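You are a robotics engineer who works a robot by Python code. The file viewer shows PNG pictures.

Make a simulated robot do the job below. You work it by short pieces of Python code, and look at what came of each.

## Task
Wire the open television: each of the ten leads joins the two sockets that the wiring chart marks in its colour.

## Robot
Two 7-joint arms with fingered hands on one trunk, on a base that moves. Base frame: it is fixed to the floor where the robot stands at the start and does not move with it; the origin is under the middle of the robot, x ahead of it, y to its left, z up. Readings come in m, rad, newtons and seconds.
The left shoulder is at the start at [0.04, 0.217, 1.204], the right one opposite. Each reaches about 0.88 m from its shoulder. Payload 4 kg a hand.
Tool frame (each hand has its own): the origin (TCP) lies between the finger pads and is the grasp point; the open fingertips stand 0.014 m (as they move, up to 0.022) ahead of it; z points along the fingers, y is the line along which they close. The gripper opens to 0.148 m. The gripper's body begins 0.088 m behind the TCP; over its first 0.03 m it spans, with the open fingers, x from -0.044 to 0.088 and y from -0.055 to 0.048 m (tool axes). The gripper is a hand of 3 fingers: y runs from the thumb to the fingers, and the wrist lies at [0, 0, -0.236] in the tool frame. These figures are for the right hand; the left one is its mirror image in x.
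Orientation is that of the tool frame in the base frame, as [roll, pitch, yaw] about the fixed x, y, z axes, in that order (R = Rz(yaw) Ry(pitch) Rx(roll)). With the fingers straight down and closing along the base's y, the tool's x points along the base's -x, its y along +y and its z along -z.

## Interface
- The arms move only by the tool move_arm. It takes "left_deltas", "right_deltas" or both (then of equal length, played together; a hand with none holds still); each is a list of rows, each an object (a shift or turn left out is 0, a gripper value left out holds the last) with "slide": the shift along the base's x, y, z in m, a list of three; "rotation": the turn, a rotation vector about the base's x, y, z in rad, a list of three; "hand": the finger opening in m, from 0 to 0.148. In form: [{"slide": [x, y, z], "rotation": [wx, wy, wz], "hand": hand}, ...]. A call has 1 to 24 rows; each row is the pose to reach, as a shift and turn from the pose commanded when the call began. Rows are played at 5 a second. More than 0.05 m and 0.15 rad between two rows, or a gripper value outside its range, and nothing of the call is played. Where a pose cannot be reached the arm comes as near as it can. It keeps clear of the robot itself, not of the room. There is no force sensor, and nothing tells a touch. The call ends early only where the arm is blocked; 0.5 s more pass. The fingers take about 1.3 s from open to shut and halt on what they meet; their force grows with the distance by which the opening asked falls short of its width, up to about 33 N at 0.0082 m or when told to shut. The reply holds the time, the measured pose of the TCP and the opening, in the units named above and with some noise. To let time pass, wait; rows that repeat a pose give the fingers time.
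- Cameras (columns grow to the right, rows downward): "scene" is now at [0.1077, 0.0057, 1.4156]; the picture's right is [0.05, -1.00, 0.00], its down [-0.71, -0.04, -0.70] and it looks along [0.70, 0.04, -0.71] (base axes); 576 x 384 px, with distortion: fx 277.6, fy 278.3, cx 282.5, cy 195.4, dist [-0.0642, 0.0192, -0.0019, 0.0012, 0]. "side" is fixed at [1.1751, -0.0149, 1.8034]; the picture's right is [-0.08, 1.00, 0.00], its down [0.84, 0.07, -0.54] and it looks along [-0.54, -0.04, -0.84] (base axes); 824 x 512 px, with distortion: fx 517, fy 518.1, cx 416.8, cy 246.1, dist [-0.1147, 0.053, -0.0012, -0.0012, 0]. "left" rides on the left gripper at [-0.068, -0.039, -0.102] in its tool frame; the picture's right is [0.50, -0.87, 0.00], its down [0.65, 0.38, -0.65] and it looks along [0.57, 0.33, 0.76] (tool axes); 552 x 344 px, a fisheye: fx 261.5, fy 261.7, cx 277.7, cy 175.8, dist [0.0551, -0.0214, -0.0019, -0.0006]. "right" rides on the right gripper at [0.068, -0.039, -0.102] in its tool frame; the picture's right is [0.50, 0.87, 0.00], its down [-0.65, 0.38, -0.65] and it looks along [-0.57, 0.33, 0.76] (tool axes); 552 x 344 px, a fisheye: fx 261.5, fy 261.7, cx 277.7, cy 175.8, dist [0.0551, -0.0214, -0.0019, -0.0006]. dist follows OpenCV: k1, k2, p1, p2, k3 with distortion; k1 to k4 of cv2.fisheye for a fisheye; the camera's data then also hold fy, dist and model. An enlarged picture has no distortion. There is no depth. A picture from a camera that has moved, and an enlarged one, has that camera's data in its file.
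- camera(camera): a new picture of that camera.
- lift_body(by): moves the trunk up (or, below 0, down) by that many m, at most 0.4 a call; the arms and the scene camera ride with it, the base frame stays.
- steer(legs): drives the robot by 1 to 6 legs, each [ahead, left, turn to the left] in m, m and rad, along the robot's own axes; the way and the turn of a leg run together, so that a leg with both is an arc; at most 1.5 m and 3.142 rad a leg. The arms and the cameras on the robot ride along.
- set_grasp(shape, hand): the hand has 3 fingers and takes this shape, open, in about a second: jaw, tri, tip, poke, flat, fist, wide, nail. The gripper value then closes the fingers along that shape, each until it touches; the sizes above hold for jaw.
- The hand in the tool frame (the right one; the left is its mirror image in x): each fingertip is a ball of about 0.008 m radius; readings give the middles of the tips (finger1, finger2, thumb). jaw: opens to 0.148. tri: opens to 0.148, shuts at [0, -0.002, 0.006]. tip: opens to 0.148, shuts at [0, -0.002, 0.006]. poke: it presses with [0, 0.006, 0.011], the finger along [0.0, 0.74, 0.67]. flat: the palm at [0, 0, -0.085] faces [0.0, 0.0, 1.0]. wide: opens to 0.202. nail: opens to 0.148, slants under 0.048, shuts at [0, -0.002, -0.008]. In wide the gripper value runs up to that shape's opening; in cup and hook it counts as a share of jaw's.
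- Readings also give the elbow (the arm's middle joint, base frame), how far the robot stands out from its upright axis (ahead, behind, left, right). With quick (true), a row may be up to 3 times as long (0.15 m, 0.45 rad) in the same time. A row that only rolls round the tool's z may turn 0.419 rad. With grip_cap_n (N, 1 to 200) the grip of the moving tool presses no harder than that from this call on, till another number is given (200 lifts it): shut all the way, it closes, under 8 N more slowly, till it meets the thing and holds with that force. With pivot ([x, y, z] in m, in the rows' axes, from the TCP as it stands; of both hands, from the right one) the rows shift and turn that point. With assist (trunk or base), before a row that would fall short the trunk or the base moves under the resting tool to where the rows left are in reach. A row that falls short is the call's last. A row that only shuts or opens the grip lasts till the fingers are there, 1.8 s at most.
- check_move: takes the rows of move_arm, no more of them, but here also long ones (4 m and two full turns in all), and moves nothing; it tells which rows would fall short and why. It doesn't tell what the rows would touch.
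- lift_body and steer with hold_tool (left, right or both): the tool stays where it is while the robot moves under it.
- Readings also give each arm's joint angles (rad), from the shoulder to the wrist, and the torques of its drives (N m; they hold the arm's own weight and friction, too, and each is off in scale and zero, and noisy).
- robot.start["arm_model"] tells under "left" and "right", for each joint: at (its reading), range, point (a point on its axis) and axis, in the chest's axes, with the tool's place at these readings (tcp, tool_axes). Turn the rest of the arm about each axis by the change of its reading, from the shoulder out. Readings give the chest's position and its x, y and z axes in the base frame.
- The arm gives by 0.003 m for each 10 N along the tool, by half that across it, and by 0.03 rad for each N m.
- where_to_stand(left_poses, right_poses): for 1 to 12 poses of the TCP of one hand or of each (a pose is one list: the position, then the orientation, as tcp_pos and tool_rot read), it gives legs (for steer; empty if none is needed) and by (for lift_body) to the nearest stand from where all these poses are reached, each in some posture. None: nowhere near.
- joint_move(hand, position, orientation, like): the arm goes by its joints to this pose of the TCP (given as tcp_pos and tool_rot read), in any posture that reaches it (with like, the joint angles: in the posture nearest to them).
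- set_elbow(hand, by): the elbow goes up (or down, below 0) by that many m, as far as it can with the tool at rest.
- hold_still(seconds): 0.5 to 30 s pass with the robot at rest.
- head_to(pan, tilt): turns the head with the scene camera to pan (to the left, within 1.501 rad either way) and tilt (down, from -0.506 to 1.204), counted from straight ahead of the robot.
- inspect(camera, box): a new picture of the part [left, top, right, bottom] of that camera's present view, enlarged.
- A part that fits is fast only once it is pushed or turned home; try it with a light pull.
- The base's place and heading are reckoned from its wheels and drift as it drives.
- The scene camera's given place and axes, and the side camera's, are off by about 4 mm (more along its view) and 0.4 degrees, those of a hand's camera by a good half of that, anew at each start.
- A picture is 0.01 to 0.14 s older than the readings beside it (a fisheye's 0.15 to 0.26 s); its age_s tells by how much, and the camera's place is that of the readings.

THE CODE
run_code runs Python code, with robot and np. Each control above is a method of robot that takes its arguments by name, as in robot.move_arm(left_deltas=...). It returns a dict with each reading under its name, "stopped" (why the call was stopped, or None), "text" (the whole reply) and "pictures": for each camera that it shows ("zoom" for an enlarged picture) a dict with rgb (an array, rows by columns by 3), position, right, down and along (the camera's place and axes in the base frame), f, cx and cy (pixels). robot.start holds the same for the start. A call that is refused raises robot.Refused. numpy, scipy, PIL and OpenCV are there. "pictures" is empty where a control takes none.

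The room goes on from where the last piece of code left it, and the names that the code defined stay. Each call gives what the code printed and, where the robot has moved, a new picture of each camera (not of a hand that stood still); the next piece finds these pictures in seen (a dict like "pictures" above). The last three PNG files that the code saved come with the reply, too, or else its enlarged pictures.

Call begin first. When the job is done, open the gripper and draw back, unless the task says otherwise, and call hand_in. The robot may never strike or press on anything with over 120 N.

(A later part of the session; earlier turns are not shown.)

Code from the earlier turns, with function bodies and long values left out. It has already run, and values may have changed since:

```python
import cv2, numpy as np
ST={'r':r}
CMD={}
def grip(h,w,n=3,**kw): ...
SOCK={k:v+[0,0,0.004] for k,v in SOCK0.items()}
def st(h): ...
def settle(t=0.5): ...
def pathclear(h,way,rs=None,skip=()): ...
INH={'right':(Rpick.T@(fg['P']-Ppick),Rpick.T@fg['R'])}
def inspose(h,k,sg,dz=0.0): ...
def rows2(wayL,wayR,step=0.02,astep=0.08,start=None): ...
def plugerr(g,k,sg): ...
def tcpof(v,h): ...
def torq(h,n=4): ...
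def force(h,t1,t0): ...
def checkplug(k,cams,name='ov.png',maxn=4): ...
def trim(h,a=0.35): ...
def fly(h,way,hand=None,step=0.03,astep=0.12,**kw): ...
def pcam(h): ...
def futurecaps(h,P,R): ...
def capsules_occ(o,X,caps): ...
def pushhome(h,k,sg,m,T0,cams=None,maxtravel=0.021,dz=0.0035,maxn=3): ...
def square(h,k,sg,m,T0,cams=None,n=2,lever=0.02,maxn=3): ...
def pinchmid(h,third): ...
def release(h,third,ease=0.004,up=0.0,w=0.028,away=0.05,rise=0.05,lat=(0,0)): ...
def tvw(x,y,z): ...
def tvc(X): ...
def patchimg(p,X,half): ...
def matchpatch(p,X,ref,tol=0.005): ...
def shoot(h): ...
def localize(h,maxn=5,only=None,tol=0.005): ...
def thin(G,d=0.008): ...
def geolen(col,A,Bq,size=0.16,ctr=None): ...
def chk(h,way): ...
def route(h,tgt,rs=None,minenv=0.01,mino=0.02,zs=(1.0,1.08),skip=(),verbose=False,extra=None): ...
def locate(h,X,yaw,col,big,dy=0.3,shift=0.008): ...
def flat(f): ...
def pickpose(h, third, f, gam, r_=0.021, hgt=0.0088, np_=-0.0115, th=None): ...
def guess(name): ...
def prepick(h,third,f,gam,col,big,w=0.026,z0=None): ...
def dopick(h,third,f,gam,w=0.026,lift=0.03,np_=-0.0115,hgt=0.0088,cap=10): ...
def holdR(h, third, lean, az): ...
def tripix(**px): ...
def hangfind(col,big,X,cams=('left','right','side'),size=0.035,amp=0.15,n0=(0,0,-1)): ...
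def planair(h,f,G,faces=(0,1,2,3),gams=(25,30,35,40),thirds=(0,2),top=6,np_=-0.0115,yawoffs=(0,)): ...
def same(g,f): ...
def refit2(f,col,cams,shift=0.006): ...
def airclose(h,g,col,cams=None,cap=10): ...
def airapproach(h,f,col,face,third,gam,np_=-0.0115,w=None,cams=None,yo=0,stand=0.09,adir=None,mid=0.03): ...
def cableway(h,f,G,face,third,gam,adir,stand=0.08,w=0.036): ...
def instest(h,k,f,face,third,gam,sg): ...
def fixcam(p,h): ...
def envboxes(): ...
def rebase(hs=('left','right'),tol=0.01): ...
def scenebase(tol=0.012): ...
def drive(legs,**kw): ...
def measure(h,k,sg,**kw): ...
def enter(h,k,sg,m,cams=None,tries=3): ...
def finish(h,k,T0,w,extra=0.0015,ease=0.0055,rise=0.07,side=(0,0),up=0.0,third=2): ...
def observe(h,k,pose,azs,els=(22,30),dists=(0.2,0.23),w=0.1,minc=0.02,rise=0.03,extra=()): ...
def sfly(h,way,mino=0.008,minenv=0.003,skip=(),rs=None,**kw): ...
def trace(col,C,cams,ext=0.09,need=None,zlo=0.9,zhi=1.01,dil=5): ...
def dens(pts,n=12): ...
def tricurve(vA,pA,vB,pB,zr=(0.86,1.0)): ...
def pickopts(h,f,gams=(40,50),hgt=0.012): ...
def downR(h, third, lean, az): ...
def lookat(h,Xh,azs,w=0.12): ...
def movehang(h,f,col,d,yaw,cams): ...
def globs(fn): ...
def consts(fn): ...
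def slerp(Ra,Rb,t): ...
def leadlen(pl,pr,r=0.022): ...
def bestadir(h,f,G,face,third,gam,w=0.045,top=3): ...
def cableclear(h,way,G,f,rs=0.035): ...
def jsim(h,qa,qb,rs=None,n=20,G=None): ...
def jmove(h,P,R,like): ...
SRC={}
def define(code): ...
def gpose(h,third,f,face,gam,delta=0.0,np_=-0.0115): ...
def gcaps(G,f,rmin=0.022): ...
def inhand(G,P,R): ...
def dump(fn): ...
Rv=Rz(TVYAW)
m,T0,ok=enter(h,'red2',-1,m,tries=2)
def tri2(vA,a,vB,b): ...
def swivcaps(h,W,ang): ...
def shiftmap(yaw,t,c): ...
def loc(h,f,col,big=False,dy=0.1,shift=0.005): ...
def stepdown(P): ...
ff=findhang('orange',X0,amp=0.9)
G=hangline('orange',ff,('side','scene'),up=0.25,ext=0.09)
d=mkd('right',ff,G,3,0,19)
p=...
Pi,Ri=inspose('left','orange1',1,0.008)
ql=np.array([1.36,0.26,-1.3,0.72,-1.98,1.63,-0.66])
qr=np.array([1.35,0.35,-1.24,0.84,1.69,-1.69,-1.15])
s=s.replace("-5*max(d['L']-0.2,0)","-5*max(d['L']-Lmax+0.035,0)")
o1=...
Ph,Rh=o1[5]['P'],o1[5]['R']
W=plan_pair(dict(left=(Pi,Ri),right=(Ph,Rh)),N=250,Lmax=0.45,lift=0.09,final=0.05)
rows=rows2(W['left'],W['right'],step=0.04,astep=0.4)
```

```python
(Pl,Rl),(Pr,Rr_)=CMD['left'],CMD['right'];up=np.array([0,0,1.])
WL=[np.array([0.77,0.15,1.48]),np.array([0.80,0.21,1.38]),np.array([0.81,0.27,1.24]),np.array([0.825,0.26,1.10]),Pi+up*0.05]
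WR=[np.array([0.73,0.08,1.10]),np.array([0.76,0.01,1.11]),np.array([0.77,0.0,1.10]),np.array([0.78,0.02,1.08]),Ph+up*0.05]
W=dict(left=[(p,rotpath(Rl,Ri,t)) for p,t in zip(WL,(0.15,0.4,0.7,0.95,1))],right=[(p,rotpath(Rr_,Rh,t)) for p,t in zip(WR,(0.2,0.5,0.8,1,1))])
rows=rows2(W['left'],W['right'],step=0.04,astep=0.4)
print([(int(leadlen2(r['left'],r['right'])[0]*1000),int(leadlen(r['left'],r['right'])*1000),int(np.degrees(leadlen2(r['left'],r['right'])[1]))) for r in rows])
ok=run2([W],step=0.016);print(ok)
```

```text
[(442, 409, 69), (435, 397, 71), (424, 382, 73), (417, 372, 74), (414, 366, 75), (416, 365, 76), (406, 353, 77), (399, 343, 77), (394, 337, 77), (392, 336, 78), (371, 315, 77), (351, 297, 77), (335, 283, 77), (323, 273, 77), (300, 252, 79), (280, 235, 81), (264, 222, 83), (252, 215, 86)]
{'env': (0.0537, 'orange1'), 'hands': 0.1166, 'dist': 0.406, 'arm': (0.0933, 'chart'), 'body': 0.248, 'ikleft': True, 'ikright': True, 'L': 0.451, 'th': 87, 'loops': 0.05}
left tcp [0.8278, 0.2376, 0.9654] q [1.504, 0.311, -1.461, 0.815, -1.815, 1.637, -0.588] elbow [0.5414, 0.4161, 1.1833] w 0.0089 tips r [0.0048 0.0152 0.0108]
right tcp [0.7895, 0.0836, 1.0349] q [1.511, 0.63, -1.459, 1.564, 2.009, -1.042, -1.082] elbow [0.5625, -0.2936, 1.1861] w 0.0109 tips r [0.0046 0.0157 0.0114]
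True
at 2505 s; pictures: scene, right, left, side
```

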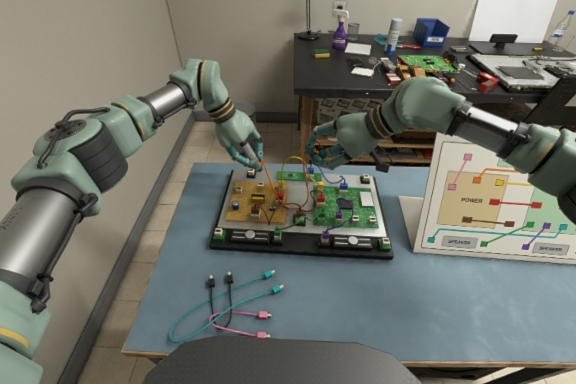

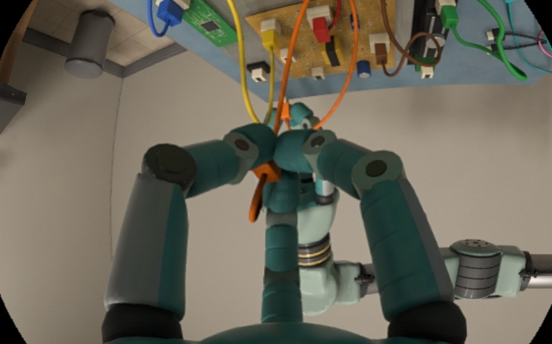

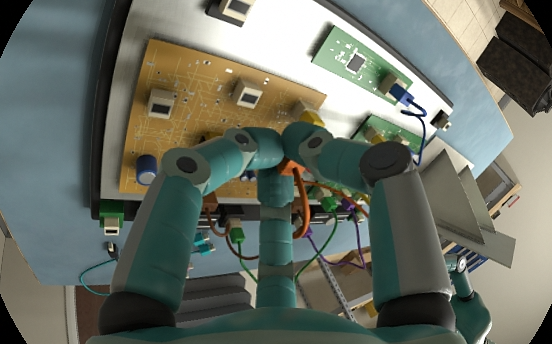

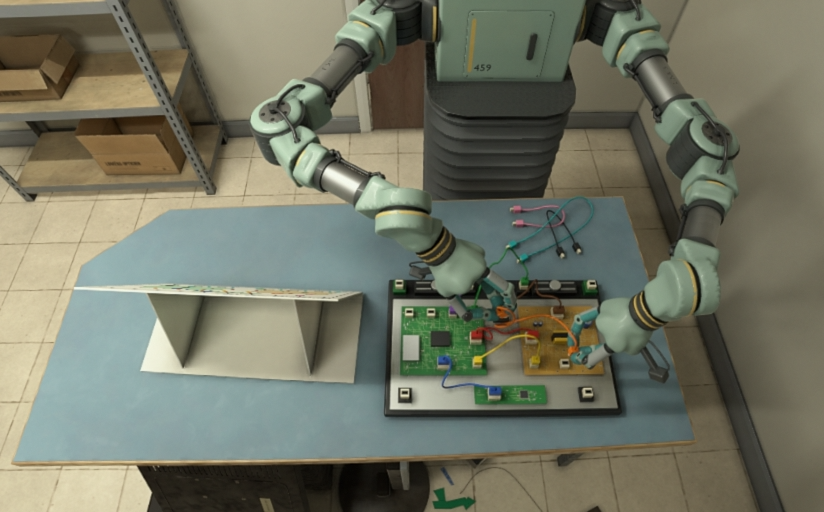

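```python
ok=run2([dict(left=[(Pi+np.array([0,0,0.005]),Ri)],right=[(Ph,Rh)])],env=0.002,loops=0.002,step=0.008)
m=measure('left','orange1',1,search=True);print(tipsin('left'))
```

```text
{'env': (0.0084, 'orange1'), 'hands': 0.1152, 'dist': 0.162, 'arm': (0.071, 'chart'), 'body': 0.328, 'ikleft': True, 'ikright': True, 'L': 0.252, 'th': 87, 'loops': 0.024}
left tcp [0.828, 0.2372, 0.92] q [1.428, 0.298, -1.457, 0.785, -1.815, 1.56, -0.599] elbow [0.539, 0.4081, 1.1589] w 0.0089 tips r [0.0048 0.0152 0.0108]
right tcp [0.7895, 0.0818, 0.9851] q [1.415, 0.628, -1.473, 1.555, 1.93, -0.96, -1.14] elbow [0.558, -0.295, 1.1596] w 0.0109 tips r [0.0046 0.0157 0.0114]
P [0.8289 0.2267 0.9074] n [ 0.0515 -0.0393 -0.9979] w [-0.1034  0.9937 -0.0444] inl 112/126 rms 0.039 [-0.0008 -0.0099 -0.0031  0.0048  0.0052 -0.0002]
tip [ 2.87 -1.86  3.65] rot [-2.5 -2.7  1.9] inl 112/126 offs 0.01 in hand [ 1.86 -2.35 -1.3 ] [-2.6 -2.9  2. ] creep 1.1 [2, 2]
[[ -2.8  14.1  -7.7]
 [ 12.    2.3  -8.9]
 [-10.6   3.5  -9.9]]
at 2507 s; pictures: scene, right, left, side, ov.png
```

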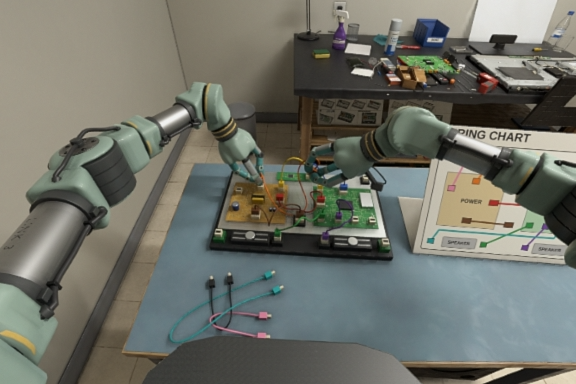

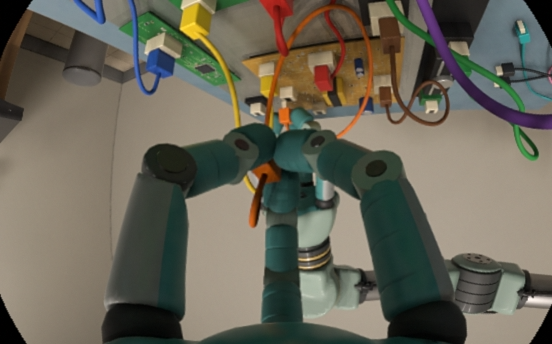

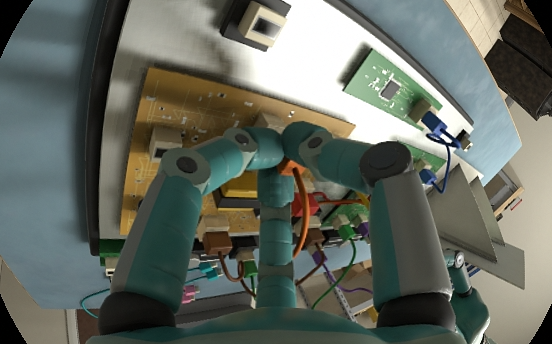

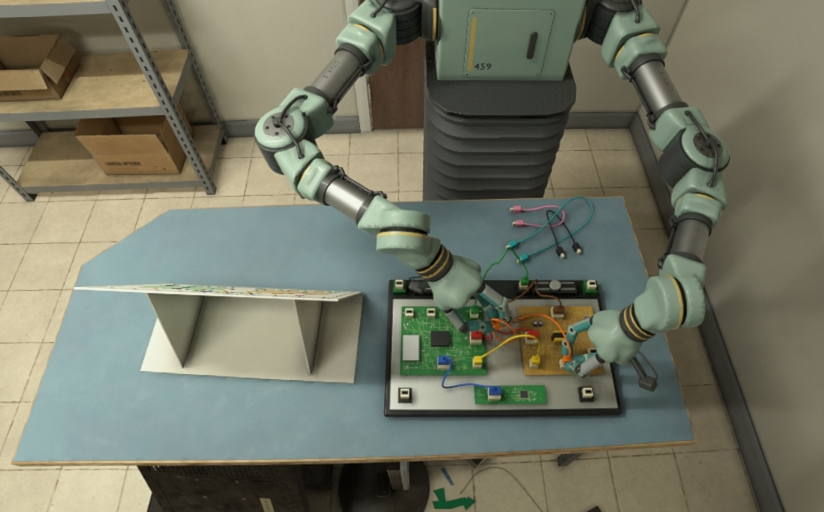

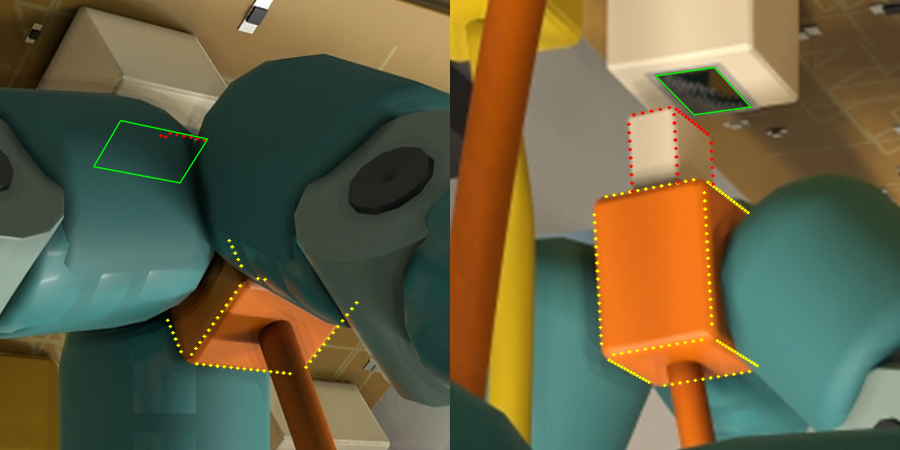

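```python
h='left';m,F=insert(h,'orange1',1,m,cap=18)
```

```text
tip [-0.15  0.18  3.78] rot [0.1 0.  0. ] inl 103/118 offs 0.02 in hand [-0.18 -0.22 -0.29] [-0.2 -0.1  0.2] creep 1.7 [3, 2]
tip [ 0.1   0.37 -1.55] rot [-1.5 -0.6  0.5] inl 95/104 offs 0.05 in hand [ 0.13 -0.1   0.62] [-1.5 -0.5  0.5] creep 1.1 [3, 2]
  F [-0.   0.3  3.3]
entered
True
tip [ 0.06  0.03 -2.18] rot [-2.1 -0.2  0.4] inl 87/96 offs 0.05 in hand [-0.08 -0.53  1.26] [-2.1 -0.1  0.4] creep 1.1 [3, 2]
  travel 3.0 lat [0. 0.] F [0.6 1.3 4.9]
tip [ 0.07 -0.1  -3.78] rot [-4.2 -0.5  0.7] inl 90/102 offs 0.05 in hand [ 0.12 -0.    0.65] [-2.  -0.2  0.3] creep 0.7 [3, 2]
  travel 6.0 lat [ 0.  -0.1] F [-0.4  2.2  9.5]
tip [ 0.32 -0.29 -7.22] rot [-3.2 -0.2  0.3] inl 80/95 offs 0.04 in hand [0.5  0.61 0.17] [ 1.3  0.3 -0.7] creep 1.8 [1, 2]
  travel 9.0 lat [ 0.  -0.8] F [1.8 2.3 7.2]
tip [ 0.14 -0.51 -7.55] rot [-3.5 -0.3  0.8] inl 86/99 offs 0.09 in hand [-0.32 -0.86 -0.36] [-0.3 -0.2  0.4] creep 3.4 [1, 2]
  travel 12.0 lat [ 0.  -1.2] F [-0.9  4.3 11.7]
tip [ 0.61  0.21 -8.39] rot [-0.4 -1.  -1.3] inl 72/87 offs 0.03 in hand [0.52 0.91 0.77] [ 3.2 -0.6 -2. ] creep 1.2 [1, 2]
  travel 14.6 lat [ 0.  -1.7] F [-0.3  3.8 14.6]
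[[-1.2 12.1 -5.9]
 [10.5  3.  -9. ]
 [-9.7  4.5 -8.4]]
at 2530 s; pictures: scene, left, side, ov.png
```

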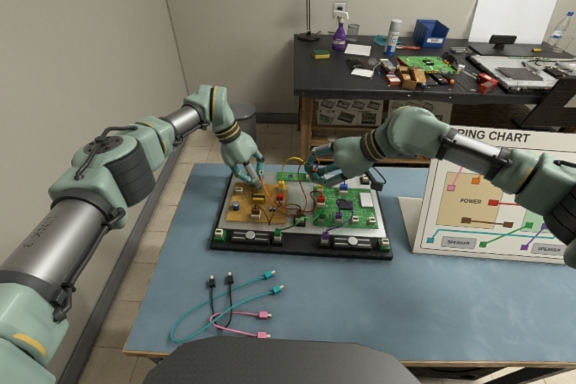

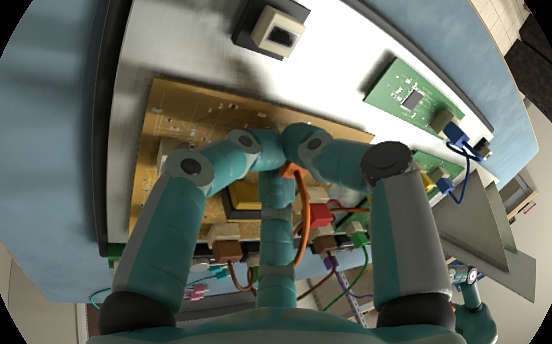

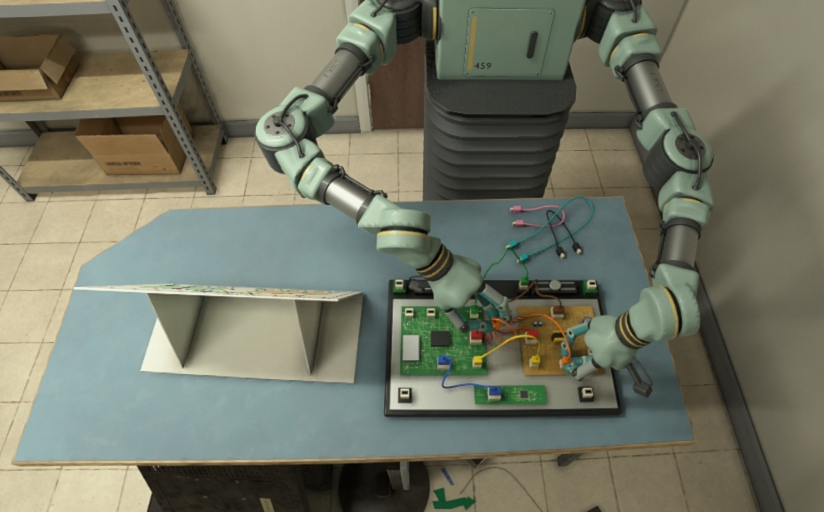

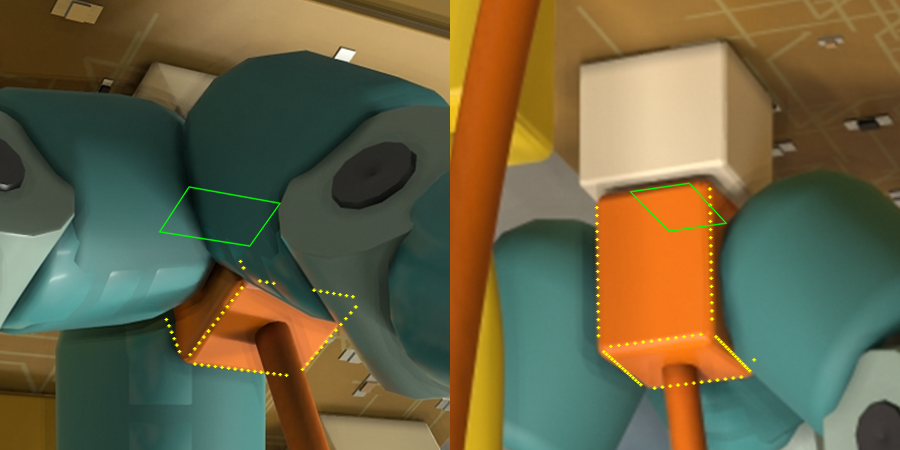

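```python
import time
print([k for k in SRC.keys()] if isinstance(SRC,dict) else type(SRC))
r=lastpush('left',T0,15,2)
print(r)
```

```text
['gpose', 'gcaps', 'plugcaps', 'wayclear', 'pincherr', 'homein', 'loopcaps', 'loopclear', 'gapdir', 'leadlen2', 'planhold', 'ev', 'slerp', 'lclear', 'planeye', 'over', 'sockopts', 'margin', 'elbowz', 'iksols', 'tricurve2', 'hangline', 'linecaps', 'whichgap', 'ikvia', 'turnways', 'plan2', 'moveholder', 'tostand', 'grab', 'rotpath', 'rollof', 'armok', 'planswap', 'run2', 'airgrab', 'insinfo', 'plan_pair', 'sightclear', 'tipsin', 'heldfit', 'airclose', 'seeing', 'refit3', 'planswap2', 'letgo', 'tohang', 'reshape', 'findhang', 'push2', 'tipw', 'plugseat', 'pressdown', 'tetherlen', 'plan_one', 'run1', 'meanP', 'release', 'gtable', 'mkd', 'yawabout', 'insert', 'lastpush', 'looptab', 'gopick', 'planhold2', 'holdscan', 'holdarms', 'repush', 'standat', 'setsh', 'reverse', 'swivof', 'blobpx', 'swing', 'swaplong']
last [ 0.3  5.6 16.4]
None
at 2533 s; pictures: scene, side
```

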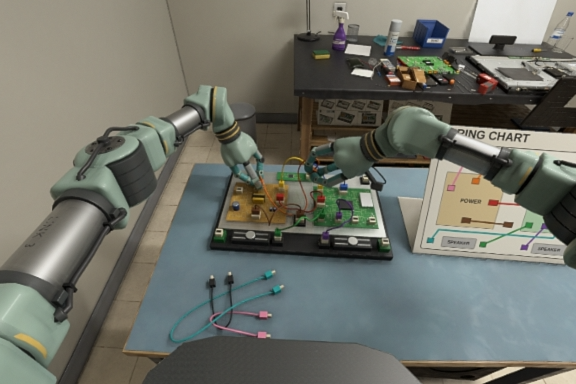

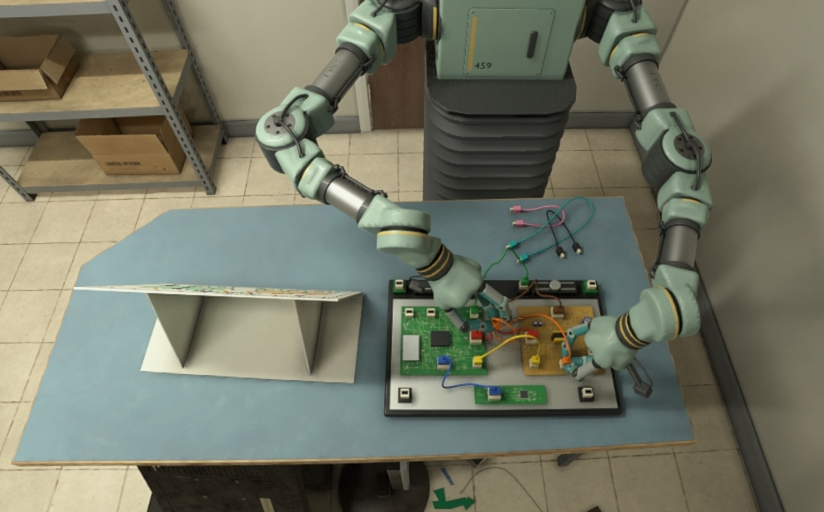

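```python
print(SRC['release'][:1500]);print(SRC['repush'][:2500])
release('left','orange1',0.026)
print(checkplug('orange1',('left','right')))
```

```text
[254, 254, 255],
        [255, 255, 255],
        [255, 255, 255]],

       [[210, 209, 192],
        [208, 206, 190],
        [209, 208, 191],
        ...,
        [254, 255, 255],
        [254, 255, 255],
        [254, 255, 254]],

       ...,

       [[ 95,  69,  15],
        [ 95,  69,  16],
        [ 95,  70,  16],
        ...,
        [140, 141, 128],
        [139, 140, 127],
        [136, 136, 123]],

       [[ 94,  68,  15],
        [ 95,  69,  15],
        [ 94,  69,  15],
        ...,
        [142, 143, 130],
        [142, 142, 130],
        [138, 138, 126]],

       [[ 95,  67,  16],
        [ 95,  69,  16],
        [ 95,  69,  16],
        ...,
        [141, 141, 129],
        [141, 141, 129],
        [140, 140, 128]]], shape=(552, 552, 3), dtype=uint8), 'caps': [(array([0.8267, 0.2568, 0.912 ]), array([0.8262, 0.2803, 0.9188]), 0.0085), (array([0.8262, 0.2803, 0.9188]), array([0.8258, 0.3036, 0.9437]), 0.009), (array([0.8258, 0.3036, 0.9437]), array([0.8262, 0.3058, 0.9938]), 0.011), (array([0.8094, 0.227 , 0.9236]), array([0.7929, 0.2229, 0.9411]), 0.0085), (array([0.7929, 0.2229, 0.9411]), array([0.782 , 0.2282, 0.973 ]), 0.009), (array([0.782 , 0.2282, 0.973 ]), array([0.7956, 0.2533, 1.0142]), 0.011), (array([0.8451, 0.2283, 0.9231]), array([0.8622, 0.225 , 0.9403]), 0.0085), (array([0.8622, 0.225 , 0.9403]), array([0.8735, 0.2307, 0.972 ]), 0.009), (array([0.8735, 0.2307, 0.972 ]), array([0.8597, 0.2549, 1.0136]), 0.011), (array([0.7882, 0.0866, 0.9811]), array([0.7648, 0.0761, 0.9824]), 0.0085), (array([0.7648, 0.0761, 0.9824]), array([0.7415, 0.0546, 0.9973]), 0.009), (array([0.7415, 0.0546, 0.9973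]), array([0.7352, 0.021 , 1.0355]), 0.011), (array([0.7931, 0.0971, 0.9925]), array([0.7941, 0.1011, 1.0166]), 0.0085), (array([0.7941, 0.1011, 1.0166]), array([0.7904, 0.0901, 1.0488]), 0.009), (array([0.7904, 0.0901, 1.0488]), array([0.7773, 0.0492, 1.0747]), 0.011), (array([0.7974, 0.0805, 0.9781]), array([0.8088, 0.0593, 0.9811]), 0.0085), (array([0.8088, 0.0593, 0.9811]), array([0.8137, 0.0293, 0.9974]), 0.009), (array([0.8137, 0.0293, 0.9974]), array([0.7963, 0.0017, 1.036 ]), 0.011)], 'h': 'left', 'lab': array([[[126.927 , 125.2739, 136.7819],
        [126.9254, 125.3258, 136.8151],
        [126.9908, 125.5455, 136.7442],
        ...,
        [152.8839, 128.    , 128.    ],
        [152.9285, 128.    , 128.    ],
        [152.9687, 128.    , 128.    ]],

       [[126.9672, 125.2824, 136.7686],
        [126.9423, 125.357 , 136.7677],
        [126.99  , 125.5796, 136.6597],
        ...,
        [152.8909, 128.    , 128.    ],
        [152.933 , 128.    , 128.    ],
        [152.9707, 128.    , 128.    ]],

       [[127.059 , 125.3112, 136.7141],
        [127.019 , 125.4138, 136.6487],
        [127.0397, 125.6345, 136.4767],
        ...,
        [152.9399, 128.    , 128.    ],
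        [152.9635, 128.    , 128.    ],
        [152.984 , 128.    , 128.    ]],

       ...,

       [[ 47.8219, 133.5596, 162.5363],
        [ 47.824 , 133.4937, 162.4922],
        [ 47.8111, 133.3262, 162.4313],
        ...,
        [ 88.9053, 125.3302, 134.9027],
        [ 88.6083, 125.2782, 134.8347],
        [ 88.2392, 125.2859, 134.8251]],

       [[ 47.7227, 133.6818, 162.3925],
        [ 47.7388, 133.6233, 162.3695],
        [ 47.685 , 133.4295, 162.2984],
        ...,
        [ 89.4316, 125.4551, 134.6423],
        [ 89.0941, 125.5743, 134.4577],
        [ 88.7467, 125.6451, 134.3798]],

       [[ 47.6498, 133.7286, 162.297 ],
        [ 47.6839, 133.692 , 162.2814],
        [ 47.6097, 133.5296, 162.21  ],
        ...,
        [ 89.6126, 125.5591, 134.48  ],
        [ 89.2913, 125.7404, 134.2688],
        [ 88.9861, 125.8272, 134.1774]]], shape=(552, 552, 3), dtype=float32)}, {'position': array([ 0.752 , -0.0397,  1.0033]), 'right': array([-0.9523,  0.3051, -0.0072]), 'down': array([0.0173, 0.0775, 0.9969]), 'along': array([ 0.3047,  0.9491, -0.0791]), 'f': 2059.2, 'cx': 198.2, 'cy': 871.1, 'age_s': 0.221, 'rgb': array([[[186, 139,  64],
        [184, 136,  62],
        [185, 136,  63],
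        ...,
        [147,  37,  29],
        [149,  38,  30],
        [149,  38,  29]],

       [[185, 137,  61],
        [185, 137,  62],
        [185, 137,  63],
        ...,
        [149,  39,  31],
        [149,  38,  30],
        [149,  38,  30]],

       [[186, 138,  62],
        [185, 137,  62],
        [183, 135,  61],
        ...,
        [149,  39,  30],
        [148,  38,  30],
        [149,  39,  29]],

       ...,

       [[ 30,  59,  49],
        [ 31,  59,  50],
        [ 31,  59,  49],
        ...,
        [ 66,  79,  62],
        [ 67,  80,  63],
        [ 67,  79,  62]],

       [[ 30,  59,  49],
        [ 30,  58,  48],
        [ 31,  59,  49],
        ...,
        [ 66,  79,  62],
        [ 68,  80,  64],
        [ 67,  80,  62]],

       [[ 30,  58,  48],
        [ 32,  61,  51],
        [ 29,  57,  48],
        ...,
        [ 69,  80,  64],
        [ 68,  80,  63],
        [ 68,  81,  64]]], shape=(552, 552, 3), dtype=uint8), 'caps': [(array([0.8267, 0.2568, 0.912 ]), array([0.8262, 0.2803, 0.9188]), 0.0085), (array([0.8262, 0.2803, 0.9188]), array([0.8258, 0.3036, 0.9437]), 0.009), (array([0.8258, 0.3036, 0.9437]), array([0.8262, 0.3058, 0.9938]), 0.011), (array([0.8094, 0.227 , 0.9236]), array([0.7929, 0.2229, 0.9411]), 0.0085), (array([0.7929, 0.2229, 0.9411]), array([0.782 , 0.2282, 0.973 ]), 0.009), (array([0.782 , 0.2282, 0.973 ]), array([0.7956, 0.2533, 1.0142]), 0.011), (array([0.8451, 0.2283, 0.9231]), array([0.8622, 0.225 , 0.9403]), 0.0085), (array([0.8622, 0.225 , 0.9403]), array([0.8735, 0.2307, 0.972 ]), 0.009), (array([0.8735, 0.2307, 0.972 ]), array([0.8597, 0.2549, 1.0136]), 0.011), (array([0.7882, 0.0866, 0.9811]), array([0.7648, 0.0761, 0.9824]), 0.0085), (array([0.7648, 0.0761, 0.9824]), array([0.7415, 0.0546, 0.9973]), 0.009),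 (array([0.7415, 0.0546, 0.9973]), array([0.7352, 0.021 , 1.0355]), 0.011), (array([0.7931, 0.0971, 0.9925]), array([0.7941, 0.1011, 1.0166]), 0.0085), (array([0.7941, 0.1011, 1.0166]), array([0.7904, 0.0901, 1.0488]), 0.009), (array([0.7904, 0.0901, 1.0488]), array([0.7773, 0.0492, 1.0747]), 0.011), (array([0.7974, 0.0805, 0.9781]), array([0.8088, 0.0593, 0.9811]), 0.0085), (array([0.8088, 0.0593, 0.9811]), array([0.8137, 0.0293, 0.9974]), 0.009), (array([0.8137, 0.0293, 0.9974]), array([0.7963, 0.0017, 1.036 ]), 0.011)], 'h': 'right', 'lab': array([[[ 92.4767, 138.5908, 174.1969],
        [ 92.3429, 138.7386, 174.0473],
        [ 92.1144, 138.8532, 173.8734],
        ...,
        [ 51.4251, 172.9954, 160.3786],
        [ 51.5278, 172.9999, 160.6799],
        [ 51.5742, 173.    , 160.8437]],

       [[ 92.4497, 138.5417, 174.2785],
        [ 92.3088, 138.6828, 174.1261],
        [ 92.0767, 138.7739, 173.9466],
        ...,
        [ 51.4845, 172.9954, 160.431 ],
        [ 51.5642, 172.9999, 160.6672],
        [ 51.5983, 173.    , 160.7991]],

       [[ 92.3955, 138.3202, 174.4004],
        [ 92.2461, 138.4469, 174.245 ],
        [ 92.05  , 138.5126, 174.057 ],
        ...,
        [ 51.5743, 172.9951, 160.6103],
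        [ 51.6481, 172.9998, 160.7201],
        [ 51.685 , 173.    , 160.7897]],

       ...,

       [[ 34.087 , 114.7079, 130.8008],
        [ 34.0507, 114.8009, 130.8045],
        [ 33.9798, 114.913 , 130.8647],
        ...,
        [ 49.422 , 119.4755, 136.2744],
        [ 49.5723, 119.397 , 136.5235],
        [ 49.6057, 119.4485, 136.6185]],

       [[ 34.113 , 114.5755, 130.8547],
        [ 34.0883, 114.6473, 130.8296],
        [ 34.051 , 114.7333, 130.8523],
        ...,
        [ 49.4302, 119.589 , 136.1333],
        [ 49.6507, 119.4137, 136.4149],
        [ 49.7347, 119.381 , 136.5452]],

       [[ 34.1432, 114.5241, 130.9048],
        [ 34.1084, 114.5544, 130.8545],
        [ 34.0478, 114.5907, 130.8351],
        ...,
        [ 49.4589, 119.6842, 136.066 ],
        [ 49.716 , 119.4264, 136.3574],
        [ 49.8236, 119.3368, 136.4832]]], shape=(552, 552, 3), dtype=float32)}]}
at 2539 s; pictures: scene, left, side, ov.png
```

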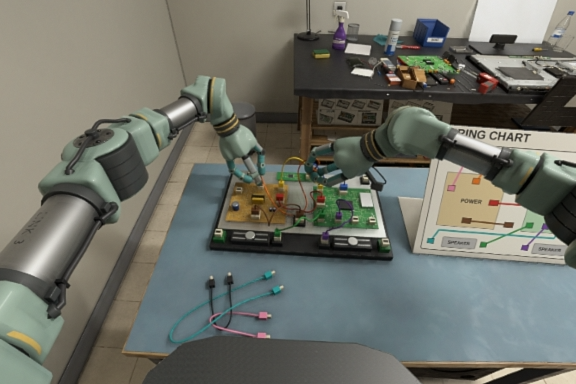

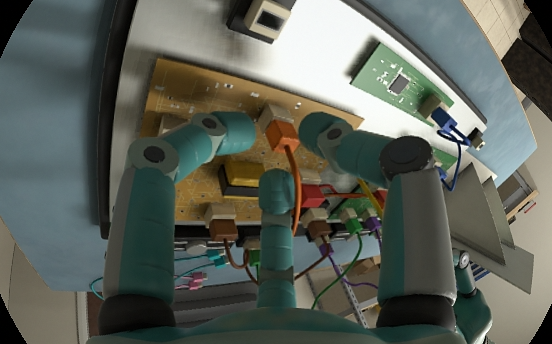

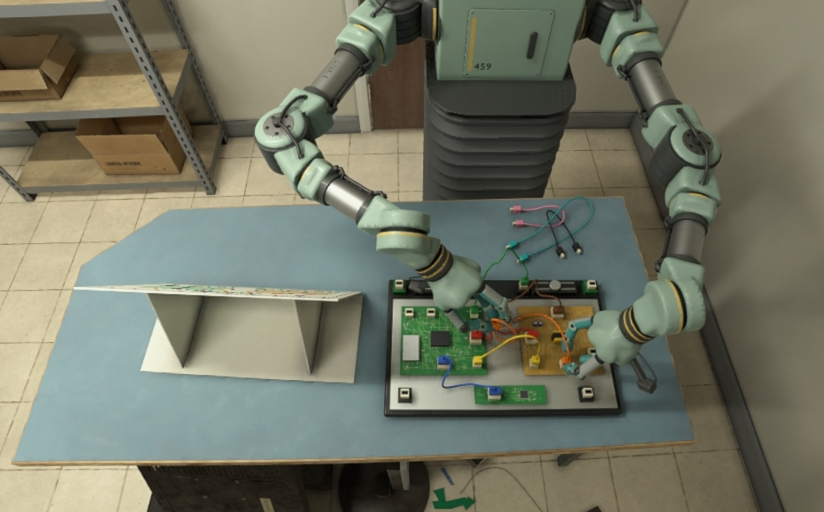

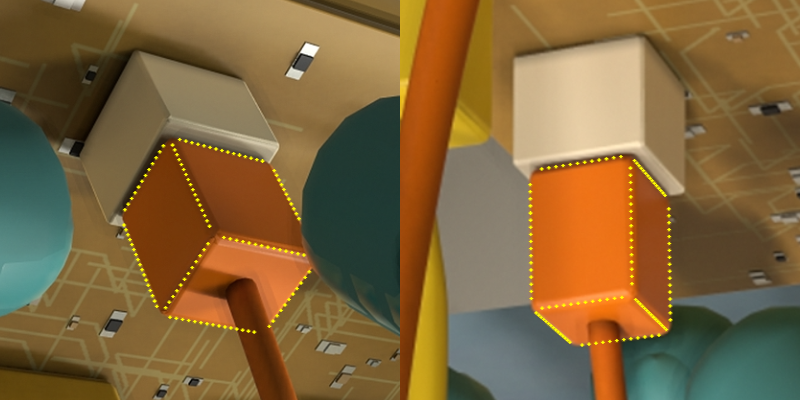

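```python
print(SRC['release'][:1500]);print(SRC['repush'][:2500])
_=checkplug('orange1',('left','right'))
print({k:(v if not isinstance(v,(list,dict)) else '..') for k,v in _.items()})
```

```text
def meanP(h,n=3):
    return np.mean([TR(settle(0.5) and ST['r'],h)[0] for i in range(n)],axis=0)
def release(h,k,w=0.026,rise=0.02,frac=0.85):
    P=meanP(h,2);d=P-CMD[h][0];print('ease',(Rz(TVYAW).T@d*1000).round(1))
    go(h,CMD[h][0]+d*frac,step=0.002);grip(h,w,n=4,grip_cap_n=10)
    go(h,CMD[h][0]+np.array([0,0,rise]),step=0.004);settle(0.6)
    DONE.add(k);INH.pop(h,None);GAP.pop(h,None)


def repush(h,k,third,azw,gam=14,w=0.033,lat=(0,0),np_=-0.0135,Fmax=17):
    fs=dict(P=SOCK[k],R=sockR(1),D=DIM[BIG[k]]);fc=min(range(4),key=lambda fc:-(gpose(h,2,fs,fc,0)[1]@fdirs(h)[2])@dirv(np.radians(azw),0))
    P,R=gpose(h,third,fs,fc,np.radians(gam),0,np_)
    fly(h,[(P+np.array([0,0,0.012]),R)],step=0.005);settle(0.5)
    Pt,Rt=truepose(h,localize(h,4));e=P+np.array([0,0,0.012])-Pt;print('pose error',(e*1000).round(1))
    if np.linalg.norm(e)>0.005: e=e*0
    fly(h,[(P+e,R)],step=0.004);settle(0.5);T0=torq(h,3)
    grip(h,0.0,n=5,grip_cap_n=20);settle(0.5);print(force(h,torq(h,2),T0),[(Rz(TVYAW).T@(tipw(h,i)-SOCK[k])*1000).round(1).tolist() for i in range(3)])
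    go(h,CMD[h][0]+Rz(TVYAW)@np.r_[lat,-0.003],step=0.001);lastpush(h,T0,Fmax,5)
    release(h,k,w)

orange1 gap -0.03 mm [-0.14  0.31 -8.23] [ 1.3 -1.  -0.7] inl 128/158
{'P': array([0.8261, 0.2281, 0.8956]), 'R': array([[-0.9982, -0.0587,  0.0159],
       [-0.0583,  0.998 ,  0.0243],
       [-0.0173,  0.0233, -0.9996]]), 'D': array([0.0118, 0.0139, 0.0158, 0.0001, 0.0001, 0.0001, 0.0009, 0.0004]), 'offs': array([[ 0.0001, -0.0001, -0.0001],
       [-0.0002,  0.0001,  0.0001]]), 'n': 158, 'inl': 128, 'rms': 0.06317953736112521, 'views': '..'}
at 2539 s; pictures: ov.png
```

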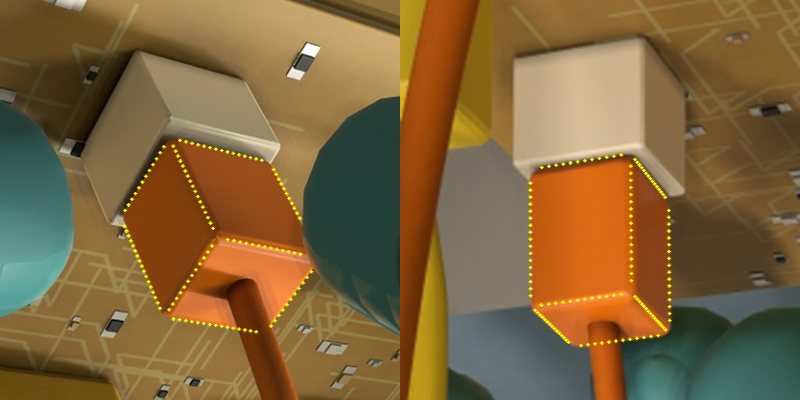

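```python
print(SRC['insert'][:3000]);
repush('left','orange1',0,94,w=0.026)
_=checkplug('orange1',('left','right'))
```

```text
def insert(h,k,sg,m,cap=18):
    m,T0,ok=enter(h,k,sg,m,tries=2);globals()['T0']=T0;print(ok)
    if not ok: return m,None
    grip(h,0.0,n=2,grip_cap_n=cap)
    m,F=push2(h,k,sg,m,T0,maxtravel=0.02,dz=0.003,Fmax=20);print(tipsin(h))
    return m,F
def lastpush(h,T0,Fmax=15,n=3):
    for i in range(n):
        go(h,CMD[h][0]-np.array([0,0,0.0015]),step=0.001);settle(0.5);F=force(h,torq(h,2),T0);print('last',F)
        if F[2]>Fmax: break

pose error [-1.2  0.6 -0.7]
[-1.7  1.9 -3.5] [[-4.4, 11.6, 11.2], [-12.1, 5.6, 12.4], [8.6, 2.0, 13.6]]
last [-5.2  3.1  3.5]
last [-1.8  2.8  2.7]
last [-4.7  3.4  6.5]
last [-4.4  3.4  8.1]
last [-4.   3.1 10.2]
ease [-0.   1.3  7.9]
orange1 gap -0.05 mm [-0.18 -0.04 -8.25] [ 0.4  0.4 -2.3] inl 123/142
at 2566 s; pictures: scene, left, side, ov.png
```

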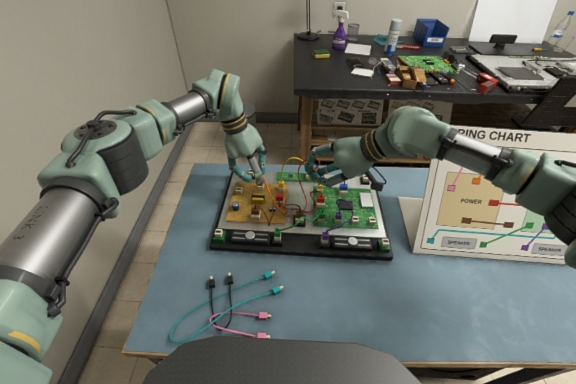

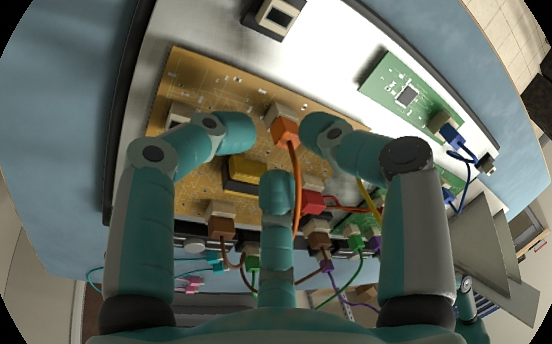

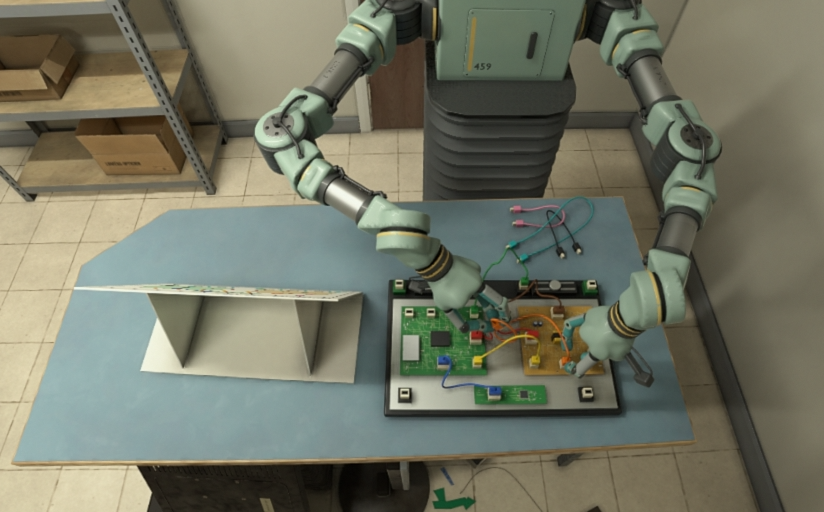

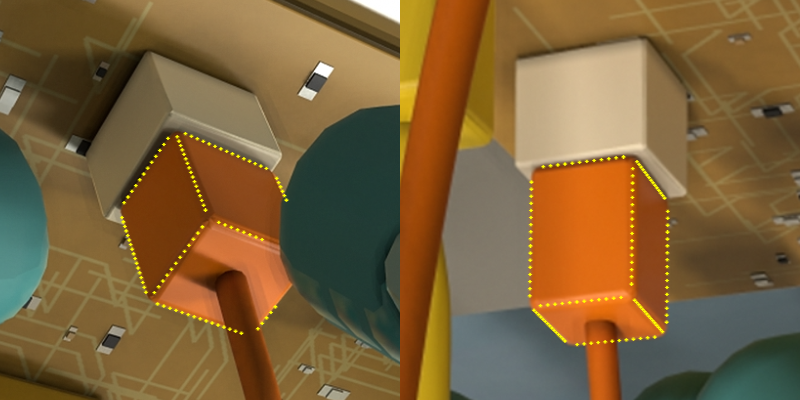

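```python
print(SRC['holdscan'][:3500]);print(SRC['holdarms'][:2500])
for h in ('left','right'): print(h,tvc(CMD[h][0]).round(),CMD[h][1][:,2].round(2),np.round(ST['r'][h+'_joint angles'],2))
insinfo('right','orange2')
```

```text
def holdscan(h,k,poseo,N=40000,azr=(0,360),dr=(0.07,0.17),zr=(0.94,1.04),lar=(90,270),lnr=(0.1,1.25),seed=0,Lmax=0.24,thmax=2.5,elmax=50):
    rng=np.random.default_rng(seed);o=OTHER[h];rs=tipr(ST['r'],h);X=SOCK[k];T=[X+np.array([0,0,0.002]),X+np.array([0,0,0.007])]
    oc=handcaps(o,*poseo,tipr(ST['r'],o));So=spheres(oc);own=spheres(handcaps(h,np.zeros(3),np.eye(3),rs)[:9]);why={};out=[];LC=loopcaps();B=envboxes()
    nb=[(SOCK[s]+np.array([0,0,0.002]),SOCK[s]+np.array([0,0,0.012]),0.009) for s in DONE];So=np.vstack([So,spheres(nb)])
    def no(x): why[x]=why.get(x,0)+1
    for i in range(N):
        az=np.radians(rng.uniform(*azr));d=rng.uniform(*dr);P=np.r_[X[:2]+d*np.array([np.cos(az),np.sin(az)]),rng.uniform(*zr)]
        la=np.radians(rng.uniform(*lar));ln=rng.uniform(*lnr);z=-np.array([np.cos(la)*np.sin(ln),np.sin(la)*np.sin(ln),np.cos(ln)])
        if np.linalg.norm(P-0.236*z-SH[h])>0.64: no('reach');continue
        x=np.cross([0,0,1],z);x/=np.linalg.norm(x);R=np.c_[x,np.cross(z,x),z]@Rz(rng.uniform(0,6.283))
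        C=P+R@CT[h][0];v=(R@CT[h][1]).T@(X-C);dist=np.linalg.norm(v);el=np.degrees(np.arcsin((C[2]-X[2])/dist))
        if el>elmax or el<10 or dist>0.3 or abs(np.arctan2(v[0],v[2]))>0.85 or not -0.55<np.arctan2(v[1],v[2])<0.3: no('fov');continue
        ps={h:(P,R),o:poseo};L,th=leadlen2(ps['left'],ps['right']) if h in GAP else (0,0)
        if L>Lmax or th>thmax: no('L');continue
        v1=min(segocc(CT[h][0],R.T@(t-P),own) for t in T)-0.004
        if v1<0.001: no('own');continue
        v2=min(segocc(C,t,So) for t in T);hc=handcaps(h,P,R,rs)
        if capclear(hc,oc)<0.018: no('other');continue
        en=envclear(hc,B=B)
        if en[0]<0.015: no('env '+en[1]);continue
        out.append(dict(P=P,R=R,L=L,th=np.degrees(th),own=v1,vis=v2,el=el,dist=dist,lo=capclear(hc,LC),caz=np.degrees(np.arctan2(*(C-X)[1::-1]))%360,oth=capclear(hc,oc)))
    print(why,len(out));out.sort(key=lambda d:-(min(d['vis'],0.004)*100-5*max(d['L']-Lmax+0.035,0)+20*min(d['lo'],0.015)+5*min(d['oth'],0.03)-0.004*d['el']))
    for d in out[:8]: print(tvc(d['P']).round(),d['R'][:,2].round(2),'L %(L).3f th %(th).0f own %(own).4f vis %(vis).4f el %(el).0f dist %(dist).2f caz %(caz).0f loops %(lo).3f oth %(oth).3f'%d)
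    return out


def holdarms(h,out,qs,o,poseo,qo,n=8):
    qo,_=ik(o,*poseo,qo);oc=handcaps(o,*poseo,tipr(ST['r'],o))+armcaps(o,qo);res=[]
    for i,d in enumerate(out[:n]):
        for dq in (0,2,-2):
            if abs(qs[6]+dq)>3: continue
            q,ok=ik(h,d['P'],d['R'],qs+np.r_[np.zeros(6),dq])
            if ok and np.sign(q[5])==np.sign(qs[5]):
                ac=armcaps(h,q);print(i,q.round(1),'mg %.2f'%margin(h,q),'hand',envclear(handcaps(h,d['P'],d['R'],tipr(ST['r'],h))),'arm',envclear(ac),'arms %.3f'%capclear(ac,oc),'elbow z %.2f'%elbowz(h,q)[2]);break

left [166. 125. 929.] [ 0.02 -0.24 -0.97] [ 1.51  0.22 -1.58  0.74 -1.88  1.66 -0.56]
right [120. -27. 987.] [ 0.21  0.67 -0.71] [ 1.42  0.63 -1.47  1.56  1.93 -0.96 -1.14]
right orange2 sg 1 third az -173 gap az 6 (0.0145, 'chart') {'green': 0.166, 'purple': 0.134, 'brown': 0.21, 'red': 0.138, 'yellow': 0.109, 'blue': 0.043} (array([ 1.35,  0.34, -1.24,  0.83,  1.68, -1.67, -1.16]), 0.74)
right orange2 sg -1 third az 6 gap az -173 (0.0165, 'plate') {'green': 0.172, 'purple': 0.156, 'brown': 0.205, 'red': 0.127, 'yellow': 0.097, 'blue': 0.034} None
at 2566 s; pictures: none, as the robot has not moved
```

```python
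print(dump(tvc) if 0 else '')
P,R=CMD['left']
way=[(P+Rv@np.array([0,0.03,0.012]),R),(P+Rv@np.array([0,0.10,0.05]),R),(P+Rv@np.array([-0.02,0.20,0.14]),R)]
print(pathclear('left',way),chk('left',way))
grip('left',0.04,n=2)
fly('left',way,step=0.012);settle(0.5);st('left')
O=SOCK['orange1']-Rv@np.array([0.168,0.115,0]);O[2]=0
def tvp(x,y,z): return O+Rv@np.array([x,y,0])/1000+np.array([0,0,z/1000])
print(tvc(tvp(168,115,900)))
Pr,Rr=CMD['right']
for p in [(125,-20,1080),(150,0,1170),(200,0,1220),(230,-40,1200)]:
    print(p,tetherlen('right',(tvp(*p),Rr),'orange1'),armok('right',[(tvp(*p),Rr)]))
```

```text
{'ik': True, 'env': (0.0137, 'plug_orange1'), 'other': 0.1197, 'arm': (0.2067, 'plug_orange1'), 'q': array([ 1.76,  0.5 , -1.71,  0.64, -1.86,  2.01, -1.06])} every row is in reach
left tcp [0.7889, 0.4369, 1.0696] q [1.778, 0.536, -1.719, 0.721, -1.845, 2.0, -1.009] elbow [0.502, 0.4875, 1.2716] w 0.0386 tips r [0.0278 0.0284 0.0281]
[167.6667 115.4403 900.    ]
(125, -20, 1080) (np.float64(0.3090183459714647), np.float64(1.7251268927787509)) [ 1.5828  0.5873 -1.4492  1.4913  2.1027 -1.1169 -1.0836]
(150, 0, 1170) (np.float64(0.37871513613417257), np.float64(1.8811457016168416)) [ 1.7354  0.4607 -1.42    1.2608  2.2813 -1.294  -1.0806]
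(200, 0, 1220) (np.float64(0.4339634485629954), np.float64(2.0332156093106133)) [ 1.8071  0.266  -1.3728  0.7778  2.4458 -1.5202 -1.244 ]
(230, -40, 1200) (np.float64(0.4412067051940287), np.float64(2.0903621437520057)) [ 1.7826  0.1993 -1.3392  0.4674  2.5078 -1.6408 -1.4351]
at 2573 s; pictures: scene, left, side
```

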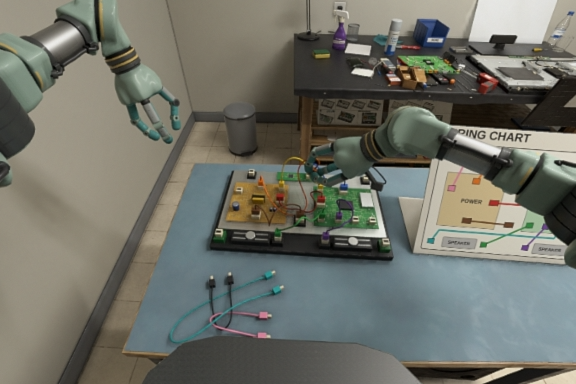

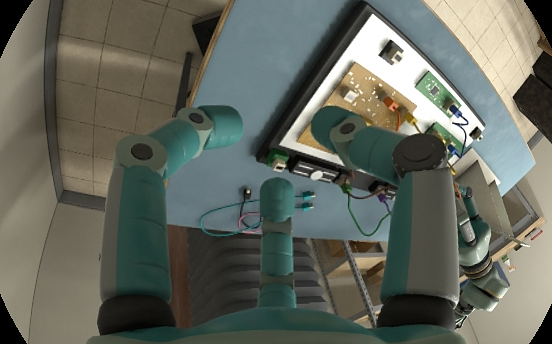

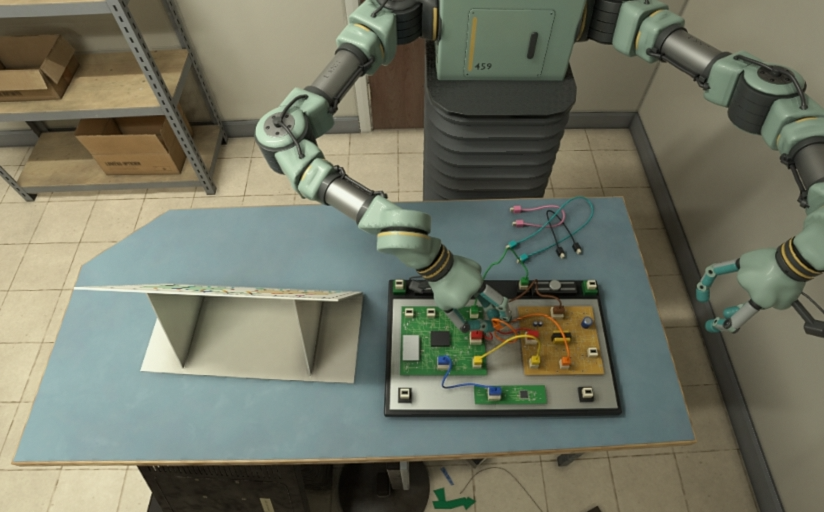

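```python
Pr,Rr=CMD['right']
way=[(tvp(120,-25,1080),Rr),(tvp(130,-15,1160),Rr)]
print(pathclear('right',way),chk('right',way))
run1('right',way,step=0.012)
a=robot.inspect(camera='side',box=[420,250,620,400])['pictures']['zoom']['rgb']
b=robot.inspect(camera='scene',box=[220,80,400,240])['pictures']['zoom']['rgb']
from PIL import Image
def pair(*ims,name='p.png',H=500):
    ims=[cv2.resize(i,(int(i.shape[1]*H/i.shape[0]),H),interpolation=cv2.INTER_AREA) for i in ims];Image.fromarray(np.hstack(ims)).save(name)
def zoom(cam,box): return robot.inspect(camera=cam,box=[int(x) for x in box])['pictures']['zoom']['rgb']
pair(a,b)
```

```text
{'ik': True, 'env': (0.0768, 'chart'), 'other': 0.2934, 'arm': (0.0819, 'chart'), 'q': array([ 1.72,  0.54, -1.43,  1.39,  2.25, -1.26, -1.04])} every row is in reach
right tcp [0.7972, 0.0972, 1.1598] q [1.716, 0.555, -1.407, 1.433, 2.229, -1.262, -1.014] elbow [0.5705, -0.2678, 1.2613] w 0.0081 tips r [0.0026 0.0155 0.0104]
at 2586 s; pictures: scene, right, side, p.png
```

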